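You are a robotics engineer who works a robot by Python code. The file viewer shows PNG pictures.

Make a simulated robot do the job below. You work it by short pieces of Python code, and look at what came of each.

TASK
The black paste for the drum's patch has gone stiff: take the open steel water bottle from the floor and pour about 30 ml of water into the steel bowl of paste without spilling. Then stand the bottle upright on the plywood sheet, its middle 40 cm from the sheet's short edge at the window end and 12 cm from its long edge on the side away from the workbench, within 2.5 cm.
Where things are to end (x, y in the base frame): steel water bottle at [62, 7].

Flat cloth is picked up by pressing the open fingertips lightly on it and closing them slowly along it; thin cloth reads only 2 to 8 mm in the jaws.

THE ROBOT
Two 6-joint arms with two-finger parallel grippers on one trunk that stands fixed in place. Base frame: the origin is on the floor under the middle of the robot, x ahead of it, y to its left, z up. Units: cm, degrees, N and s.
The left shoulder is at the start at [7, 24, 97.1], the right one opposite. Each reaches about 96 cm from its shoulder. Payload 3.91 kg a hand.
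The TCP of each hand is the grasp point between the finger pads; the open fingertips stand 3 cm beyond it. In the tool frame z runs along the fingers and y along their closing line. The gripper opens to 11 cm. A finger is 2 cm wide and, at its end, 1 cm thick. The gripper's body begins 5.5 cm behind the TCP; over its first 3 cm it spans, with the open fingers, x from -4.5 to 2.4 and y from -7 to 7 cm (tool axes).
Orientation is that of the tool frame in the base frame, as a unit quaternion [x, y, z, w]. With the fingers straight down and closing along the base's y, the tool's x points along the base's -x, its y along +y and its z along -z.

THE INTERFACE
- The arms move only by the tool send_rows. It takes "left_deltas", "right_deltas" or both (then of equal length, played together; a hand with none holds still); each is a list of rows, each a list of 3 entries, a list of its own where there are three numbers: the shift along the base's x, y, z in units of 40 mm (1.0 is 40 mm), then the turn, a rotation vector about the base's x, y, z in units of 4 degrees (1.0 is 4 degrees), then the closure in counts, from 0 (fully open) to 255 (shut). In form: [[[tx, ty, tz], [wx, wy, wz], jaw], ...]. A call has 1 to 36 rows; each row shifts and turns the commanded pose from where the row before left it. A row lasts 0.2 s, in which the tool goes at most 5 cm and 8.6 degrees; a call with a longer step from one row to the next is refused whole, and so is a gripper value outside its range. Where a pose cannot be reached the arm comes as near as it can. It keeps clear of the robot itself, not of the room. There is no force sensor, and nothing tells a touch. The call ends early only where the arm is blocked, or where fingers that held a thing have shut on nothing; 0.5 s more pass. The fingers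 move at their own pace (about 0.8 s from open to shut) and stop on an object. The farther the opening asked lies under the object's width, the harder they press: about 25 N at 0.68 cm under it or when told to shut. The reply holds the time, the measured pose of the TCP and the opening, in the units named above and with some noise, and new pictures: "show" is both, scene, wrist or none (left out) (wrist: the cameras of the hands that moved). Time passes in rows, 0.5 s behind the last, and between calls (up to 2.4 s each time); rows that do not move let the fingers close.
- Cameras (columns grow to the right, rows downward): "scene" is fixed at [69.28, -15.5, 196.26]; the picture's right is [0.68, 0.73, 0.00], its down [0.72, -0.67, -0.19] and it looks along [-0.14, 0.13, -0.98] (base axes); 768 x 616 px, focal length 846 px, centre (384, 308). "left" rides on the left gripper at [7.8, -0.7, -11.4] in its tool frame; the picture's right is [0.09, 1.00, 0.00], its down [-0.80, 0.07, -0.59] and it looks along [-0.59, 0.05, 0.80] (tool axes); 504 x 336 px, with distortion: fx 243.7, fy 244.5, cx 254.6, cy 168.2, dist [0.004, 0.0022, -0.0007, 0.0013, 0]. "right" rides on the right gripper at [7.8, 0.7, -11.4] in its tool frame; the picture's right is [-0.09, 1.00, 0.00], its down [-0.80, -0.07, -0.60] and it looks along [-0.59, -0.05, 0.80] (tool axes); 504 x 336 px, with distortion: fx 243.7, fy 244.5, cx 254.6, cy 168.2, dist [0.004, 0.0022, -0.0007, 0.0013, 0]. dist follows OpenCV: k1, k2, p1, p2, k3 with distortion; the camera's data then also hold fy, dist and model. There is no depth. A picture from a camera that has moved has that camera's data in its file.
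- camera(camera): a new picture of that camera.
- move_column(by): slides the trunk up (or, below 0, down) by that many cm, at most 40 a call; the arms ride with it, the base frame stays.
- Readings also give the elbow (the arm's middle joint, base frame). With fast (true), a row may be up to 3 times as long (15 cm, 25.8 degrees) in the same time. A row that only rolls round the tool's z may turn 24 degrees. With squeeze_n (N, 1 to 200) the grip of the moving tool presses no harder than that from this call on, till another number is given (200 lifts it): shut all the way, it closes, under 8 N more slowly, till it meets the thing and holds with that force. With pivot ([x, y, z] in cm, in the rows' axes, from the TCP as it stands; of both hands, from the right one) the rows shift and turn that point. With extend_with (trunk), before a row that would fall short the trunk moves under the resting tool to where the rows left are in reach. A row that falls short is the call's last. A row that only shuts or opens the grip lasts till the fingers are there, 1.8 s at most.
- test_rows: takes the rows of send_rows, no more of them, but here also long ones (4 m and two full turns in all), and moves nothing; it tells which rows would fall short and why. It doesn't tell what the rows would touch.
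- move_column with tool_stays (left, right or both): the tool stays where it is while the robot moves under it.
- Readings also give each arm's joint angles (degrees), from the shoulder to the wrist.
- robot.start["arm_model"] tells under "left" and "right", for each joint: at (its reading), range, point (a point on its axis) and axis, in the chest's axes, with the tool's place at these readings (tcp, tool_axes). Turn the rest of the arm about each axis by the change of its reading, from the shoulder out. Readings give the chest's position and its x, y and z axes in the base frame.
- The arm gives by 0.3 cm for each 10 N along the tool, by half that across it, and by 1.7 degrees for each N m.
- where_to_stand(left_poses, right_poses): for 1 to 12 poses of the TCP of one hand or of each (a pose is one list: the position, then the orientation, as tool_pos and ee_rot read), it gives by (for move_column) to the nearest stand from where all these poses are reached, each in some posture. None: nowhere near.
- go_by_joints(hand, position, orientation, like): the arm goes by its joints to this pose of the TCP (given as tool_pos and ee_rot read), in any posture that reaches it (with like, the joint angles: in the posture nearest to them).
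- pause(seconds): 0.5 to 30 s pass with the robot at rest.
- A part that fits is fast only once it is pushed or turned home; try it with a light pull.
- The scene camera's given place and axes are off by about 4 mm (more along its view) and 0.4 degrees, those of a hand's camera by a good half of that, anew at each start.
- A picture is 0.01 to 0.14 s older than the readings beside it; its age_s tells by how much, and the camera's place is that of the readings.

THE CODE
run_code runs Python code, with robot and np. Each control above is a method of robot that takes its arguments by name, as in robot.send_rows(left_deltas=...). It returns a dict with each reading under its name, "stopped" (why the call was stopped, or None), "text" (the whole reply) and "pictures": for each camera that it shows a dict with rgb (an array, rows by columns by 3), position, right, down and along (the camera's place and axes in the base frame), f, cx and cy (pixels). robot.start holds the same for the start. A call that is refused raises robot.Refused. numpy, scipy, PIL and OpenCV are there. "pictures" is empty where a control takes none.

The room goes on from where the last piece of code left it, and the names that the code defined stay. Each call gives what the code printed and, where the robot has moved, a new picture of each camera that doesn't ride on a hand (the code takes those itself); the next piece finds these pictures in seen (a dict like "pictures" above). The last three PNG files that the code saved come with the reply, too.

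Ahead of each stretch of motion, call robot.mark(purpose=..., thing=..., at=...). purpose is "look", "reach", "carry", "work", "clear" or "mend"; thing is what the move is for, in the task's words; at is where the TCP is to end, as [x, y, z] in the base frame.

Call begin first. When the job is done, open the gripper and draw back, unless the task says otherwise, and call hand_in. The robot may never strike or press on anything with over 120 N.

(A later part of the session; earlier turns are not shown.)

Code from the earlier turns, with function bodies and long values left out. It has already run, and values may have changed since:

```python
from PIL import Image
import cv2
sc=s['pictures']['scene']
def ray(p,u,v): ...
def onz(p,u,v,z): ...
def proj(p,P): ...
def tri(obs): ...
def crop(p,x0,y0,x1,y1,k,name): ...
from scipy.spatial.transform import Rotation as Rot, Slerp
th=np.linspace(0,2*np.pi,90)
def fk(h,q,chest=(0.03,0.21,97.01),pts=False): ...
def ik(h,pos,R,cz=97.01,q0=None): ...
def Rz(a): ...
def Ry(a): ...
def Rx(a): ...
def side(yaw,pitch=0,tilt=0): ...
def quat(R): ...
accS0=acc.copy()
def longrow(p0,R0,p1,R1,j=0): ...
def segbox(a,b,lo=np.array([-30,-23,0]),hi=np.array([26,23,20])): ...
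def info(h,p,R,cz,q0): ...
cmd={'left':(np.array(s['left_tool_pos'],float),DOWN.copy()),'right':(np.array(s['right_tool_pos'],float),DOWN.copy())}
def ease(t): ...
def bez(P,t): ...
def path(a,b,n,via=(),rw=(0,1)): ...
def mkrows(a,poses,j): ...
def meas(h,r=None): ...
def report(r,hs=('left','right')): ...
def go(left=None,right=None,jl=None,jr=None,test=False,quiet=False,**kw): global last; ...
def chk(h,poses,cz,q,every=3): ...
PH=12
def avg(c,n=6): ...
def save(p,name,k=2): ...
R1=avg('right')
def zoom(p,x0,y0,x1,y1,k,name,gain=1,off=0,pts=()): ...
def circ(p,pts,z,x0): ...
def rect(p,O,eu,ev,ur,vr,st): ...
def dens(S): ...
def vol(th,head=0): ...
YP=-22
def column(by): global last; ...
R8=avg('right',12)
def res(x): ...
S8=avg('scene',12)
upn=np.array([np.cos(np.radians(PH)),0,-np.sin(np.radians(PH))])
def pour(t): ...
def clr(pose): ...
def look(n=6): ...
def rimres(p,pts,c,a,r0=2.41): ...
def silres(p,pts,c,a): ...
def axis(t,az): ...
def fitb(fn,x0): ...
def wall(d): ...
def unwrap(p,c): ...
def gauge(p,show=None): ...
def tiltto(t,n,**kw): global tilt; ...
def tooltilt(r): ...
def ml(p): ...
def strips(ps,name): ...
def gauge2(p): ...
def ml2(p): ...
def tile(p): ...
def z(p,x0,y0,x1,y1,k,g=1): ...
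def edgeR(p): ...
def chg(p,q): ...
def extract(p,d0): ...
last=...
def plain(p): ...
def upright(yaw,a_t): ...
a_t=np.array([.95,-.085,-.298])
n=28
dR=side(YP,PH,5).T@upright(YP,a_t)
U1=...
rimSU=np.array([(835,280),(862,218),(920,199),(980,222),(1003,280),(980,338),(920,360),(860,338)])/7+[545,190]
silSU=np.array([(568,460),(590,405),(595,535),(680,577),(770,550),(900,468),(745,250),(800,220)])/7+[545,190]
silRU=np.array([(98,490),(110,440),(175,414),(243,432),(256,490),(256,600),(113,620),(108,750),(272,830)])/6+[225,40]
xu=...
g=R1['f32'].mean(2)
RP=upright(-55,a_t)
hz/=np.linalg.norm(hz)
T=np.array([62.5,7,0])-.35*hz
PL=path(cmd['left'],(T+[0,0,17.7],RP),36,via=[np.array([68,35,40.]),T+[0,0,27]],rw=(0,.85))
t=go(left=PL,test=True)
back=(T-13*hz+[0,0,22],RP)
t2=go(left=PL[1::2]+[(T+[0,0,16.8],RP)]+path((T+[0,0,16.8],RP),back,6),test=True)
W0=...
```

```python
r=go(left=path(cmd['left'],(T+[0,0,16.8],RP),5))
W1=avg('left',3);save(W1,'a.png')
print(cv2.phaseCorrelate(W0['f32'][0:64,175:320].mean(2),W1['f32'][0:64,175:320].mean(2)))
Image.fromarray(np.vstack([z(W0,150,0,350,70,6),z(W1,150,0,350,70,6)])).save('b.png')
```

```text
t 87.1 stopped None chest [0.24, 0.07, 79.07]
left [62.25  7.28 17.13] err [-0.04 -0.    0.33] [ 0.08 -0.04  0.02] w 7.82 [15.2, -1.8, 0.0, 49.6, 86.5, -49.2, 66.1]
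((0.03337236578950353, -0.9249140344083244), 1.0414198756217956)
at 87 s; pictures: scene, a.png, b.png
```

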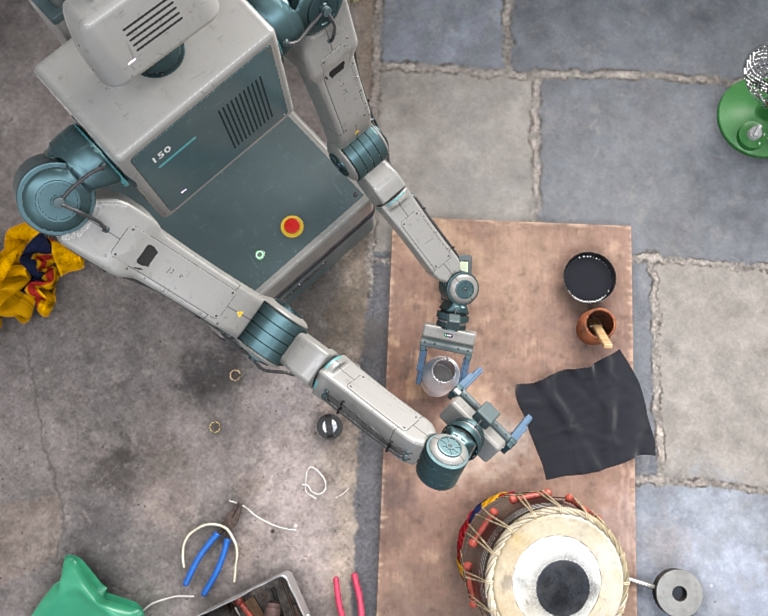

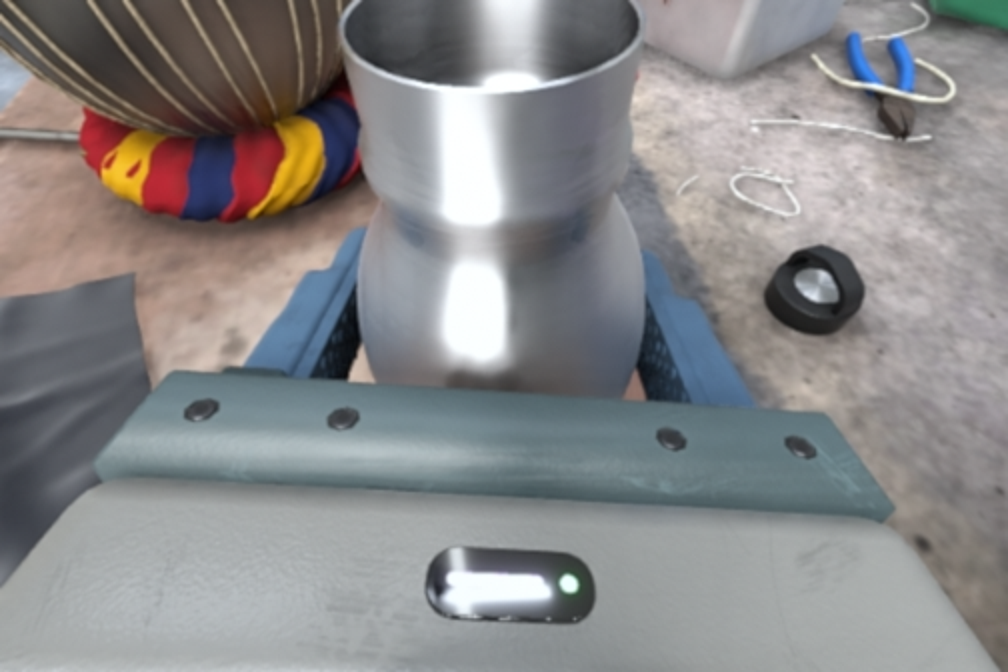

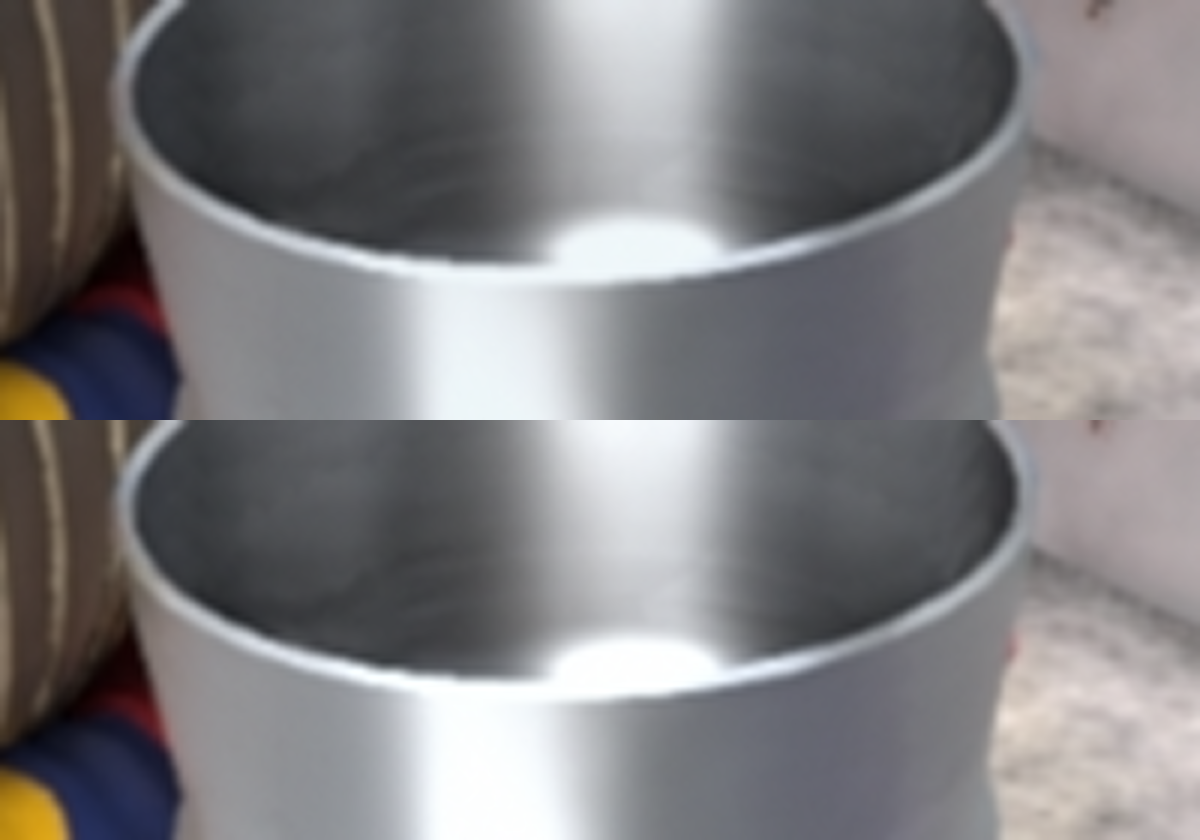

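```python
back=(T-14*hz+[0,0,23],RP)
robot.mark(purpose='clear',thing='steel water bottle',at=back[0].tolist())
PL=[cmd['left']]+path(cmd['left'],back,11,via=[T-7*hz+[0,0,18.5]])
t=go(left=PL,jl=0,test=True)
if 'every row' in t:
    r=go(left=PL,jl=0)
    W2=avg('left',3);save(W2,'a.png')
    S9=avg('scene',8);zoom(S9,380,320,500,420,9,'b.png',pts=np.vstack([proj(S9,np.c_[62+rr*np.cos(th),7+rr*np.sin(th),zz_+0*th]) for zz_,rr in[(24.85,2.4),(3,3.76)]]))
    Image.fromarray(np.clip(np.abs(S9['f32']*np.median(accS0/np.maximum(S9['f32'],1))-accS0)*4,0,255).astype(np.uint8)).resize((1152,924)).save('c.png')
```

```text
every row is in reach
t 90.5 stopped None chest [0.29, 0.11, 79.06]
left [53.84 18.5  23.17] err [-0.17 -0.07  0.17] [-0.12  0.06  0.12] w 11.0 [-0.8, 10.4, 0.0, 77.8, 88.4, -54.0, 81.4]
at 91 s; pictures: scene, a.png, b.png, c.png
```

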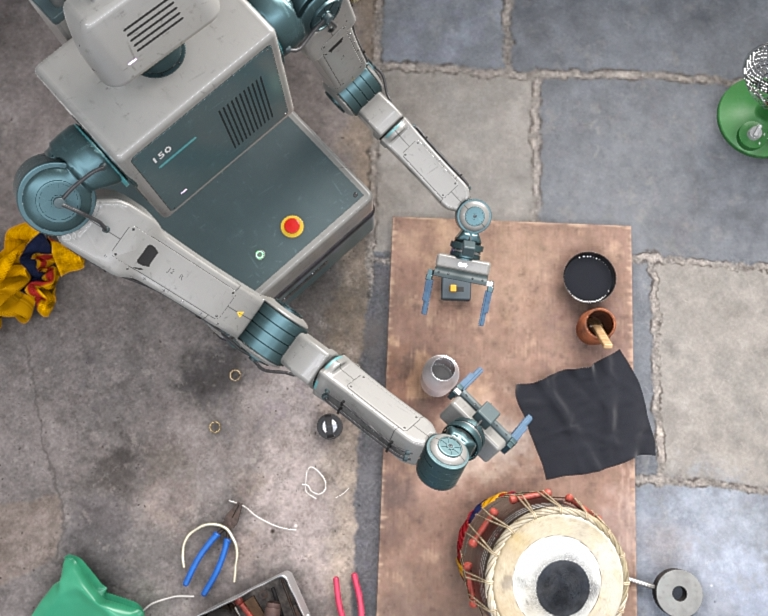

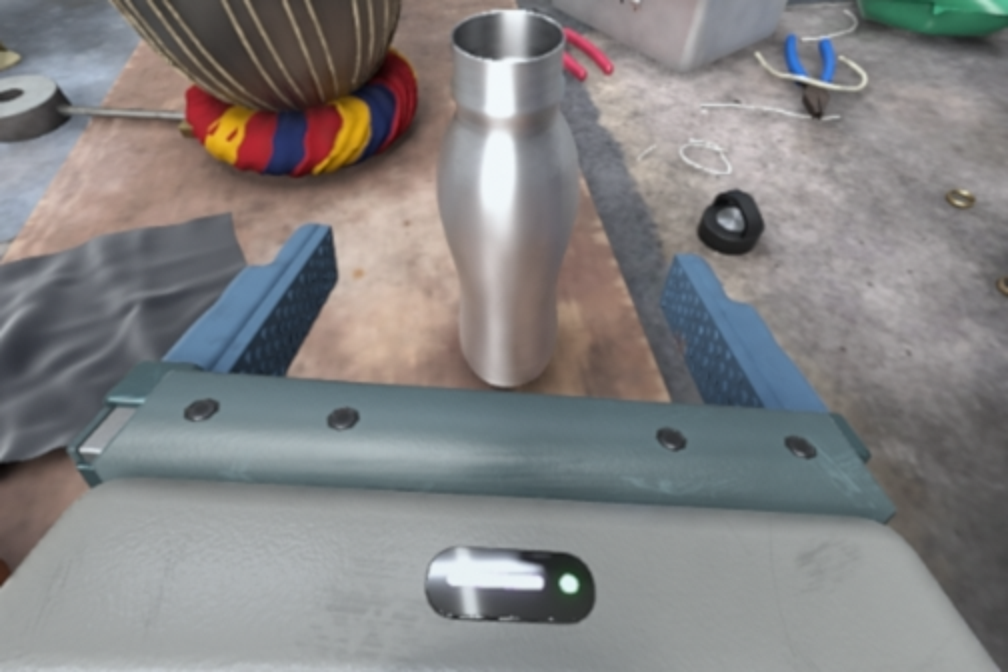

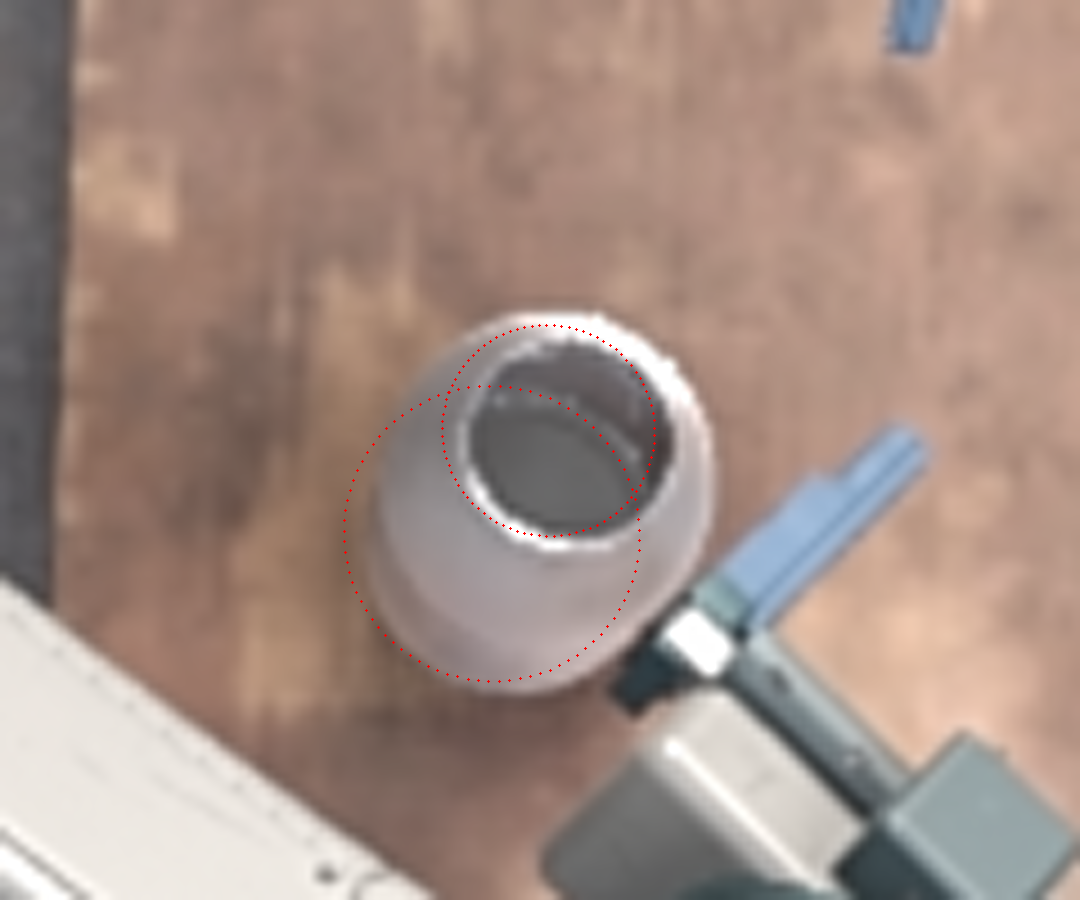

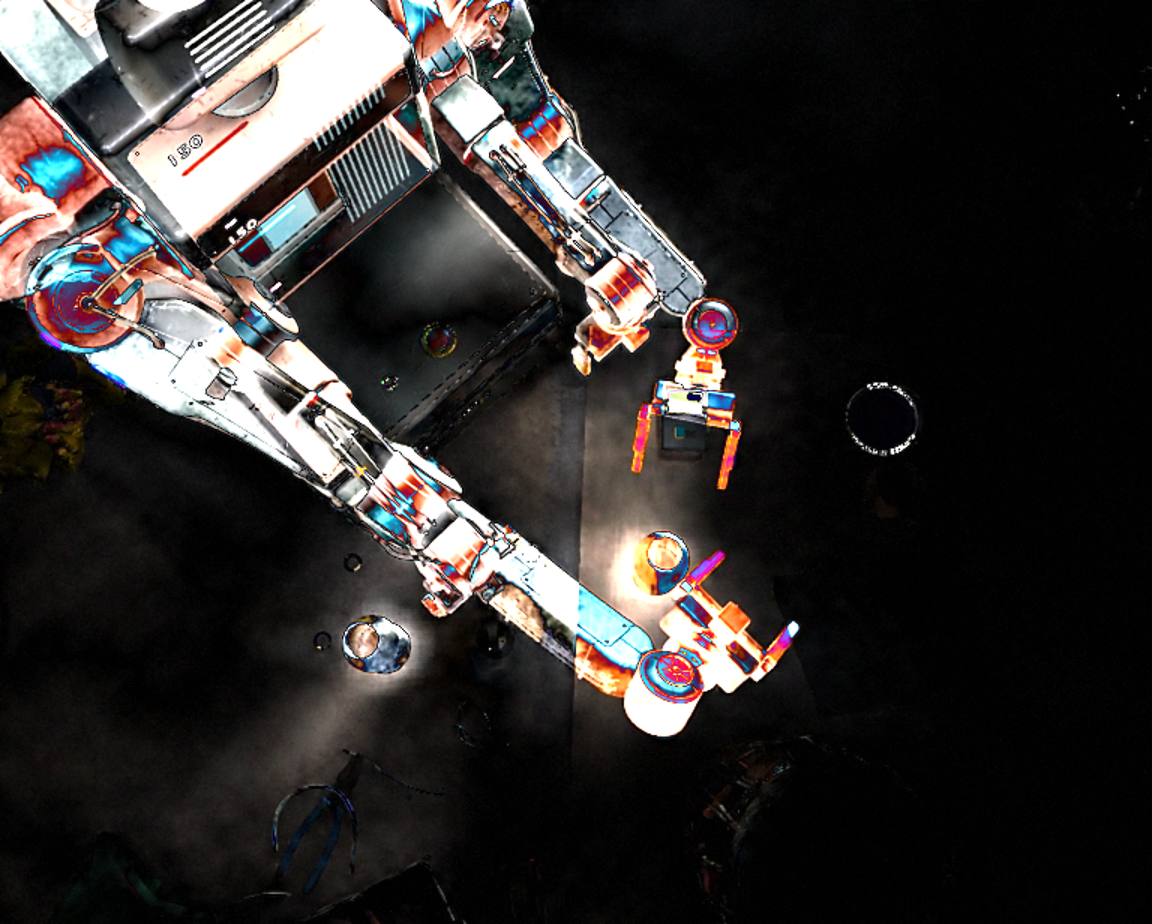

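```python
c0=onz(S9,380+570/9,320+438/9,24.85);c0[2]=.9
a,b=onz(sc,391,255,.9),onz(sc,378.5,600,.9);n_=np.cross(b-a,[0,0,1]);n_/=np.linalg.norm(n_)
c,d=onz(sc,393,217,.9),onz(sc,631,226,.9);m=np.cross(d-c,[0,0,1]);m/=np.linalg.norm(m)
print(c0.round(2),'long edge',abs((c0-a)@n_).round(1),'short edge',abs((c0-c)@m).round(1))
```

```text
[62.46  7.22  0.9 ] long edge 11.5 short edge 39.0
at 91 s; pictures: none, as the robot has not moved
```

Request:
hand_in()

```text
Handed in.
```

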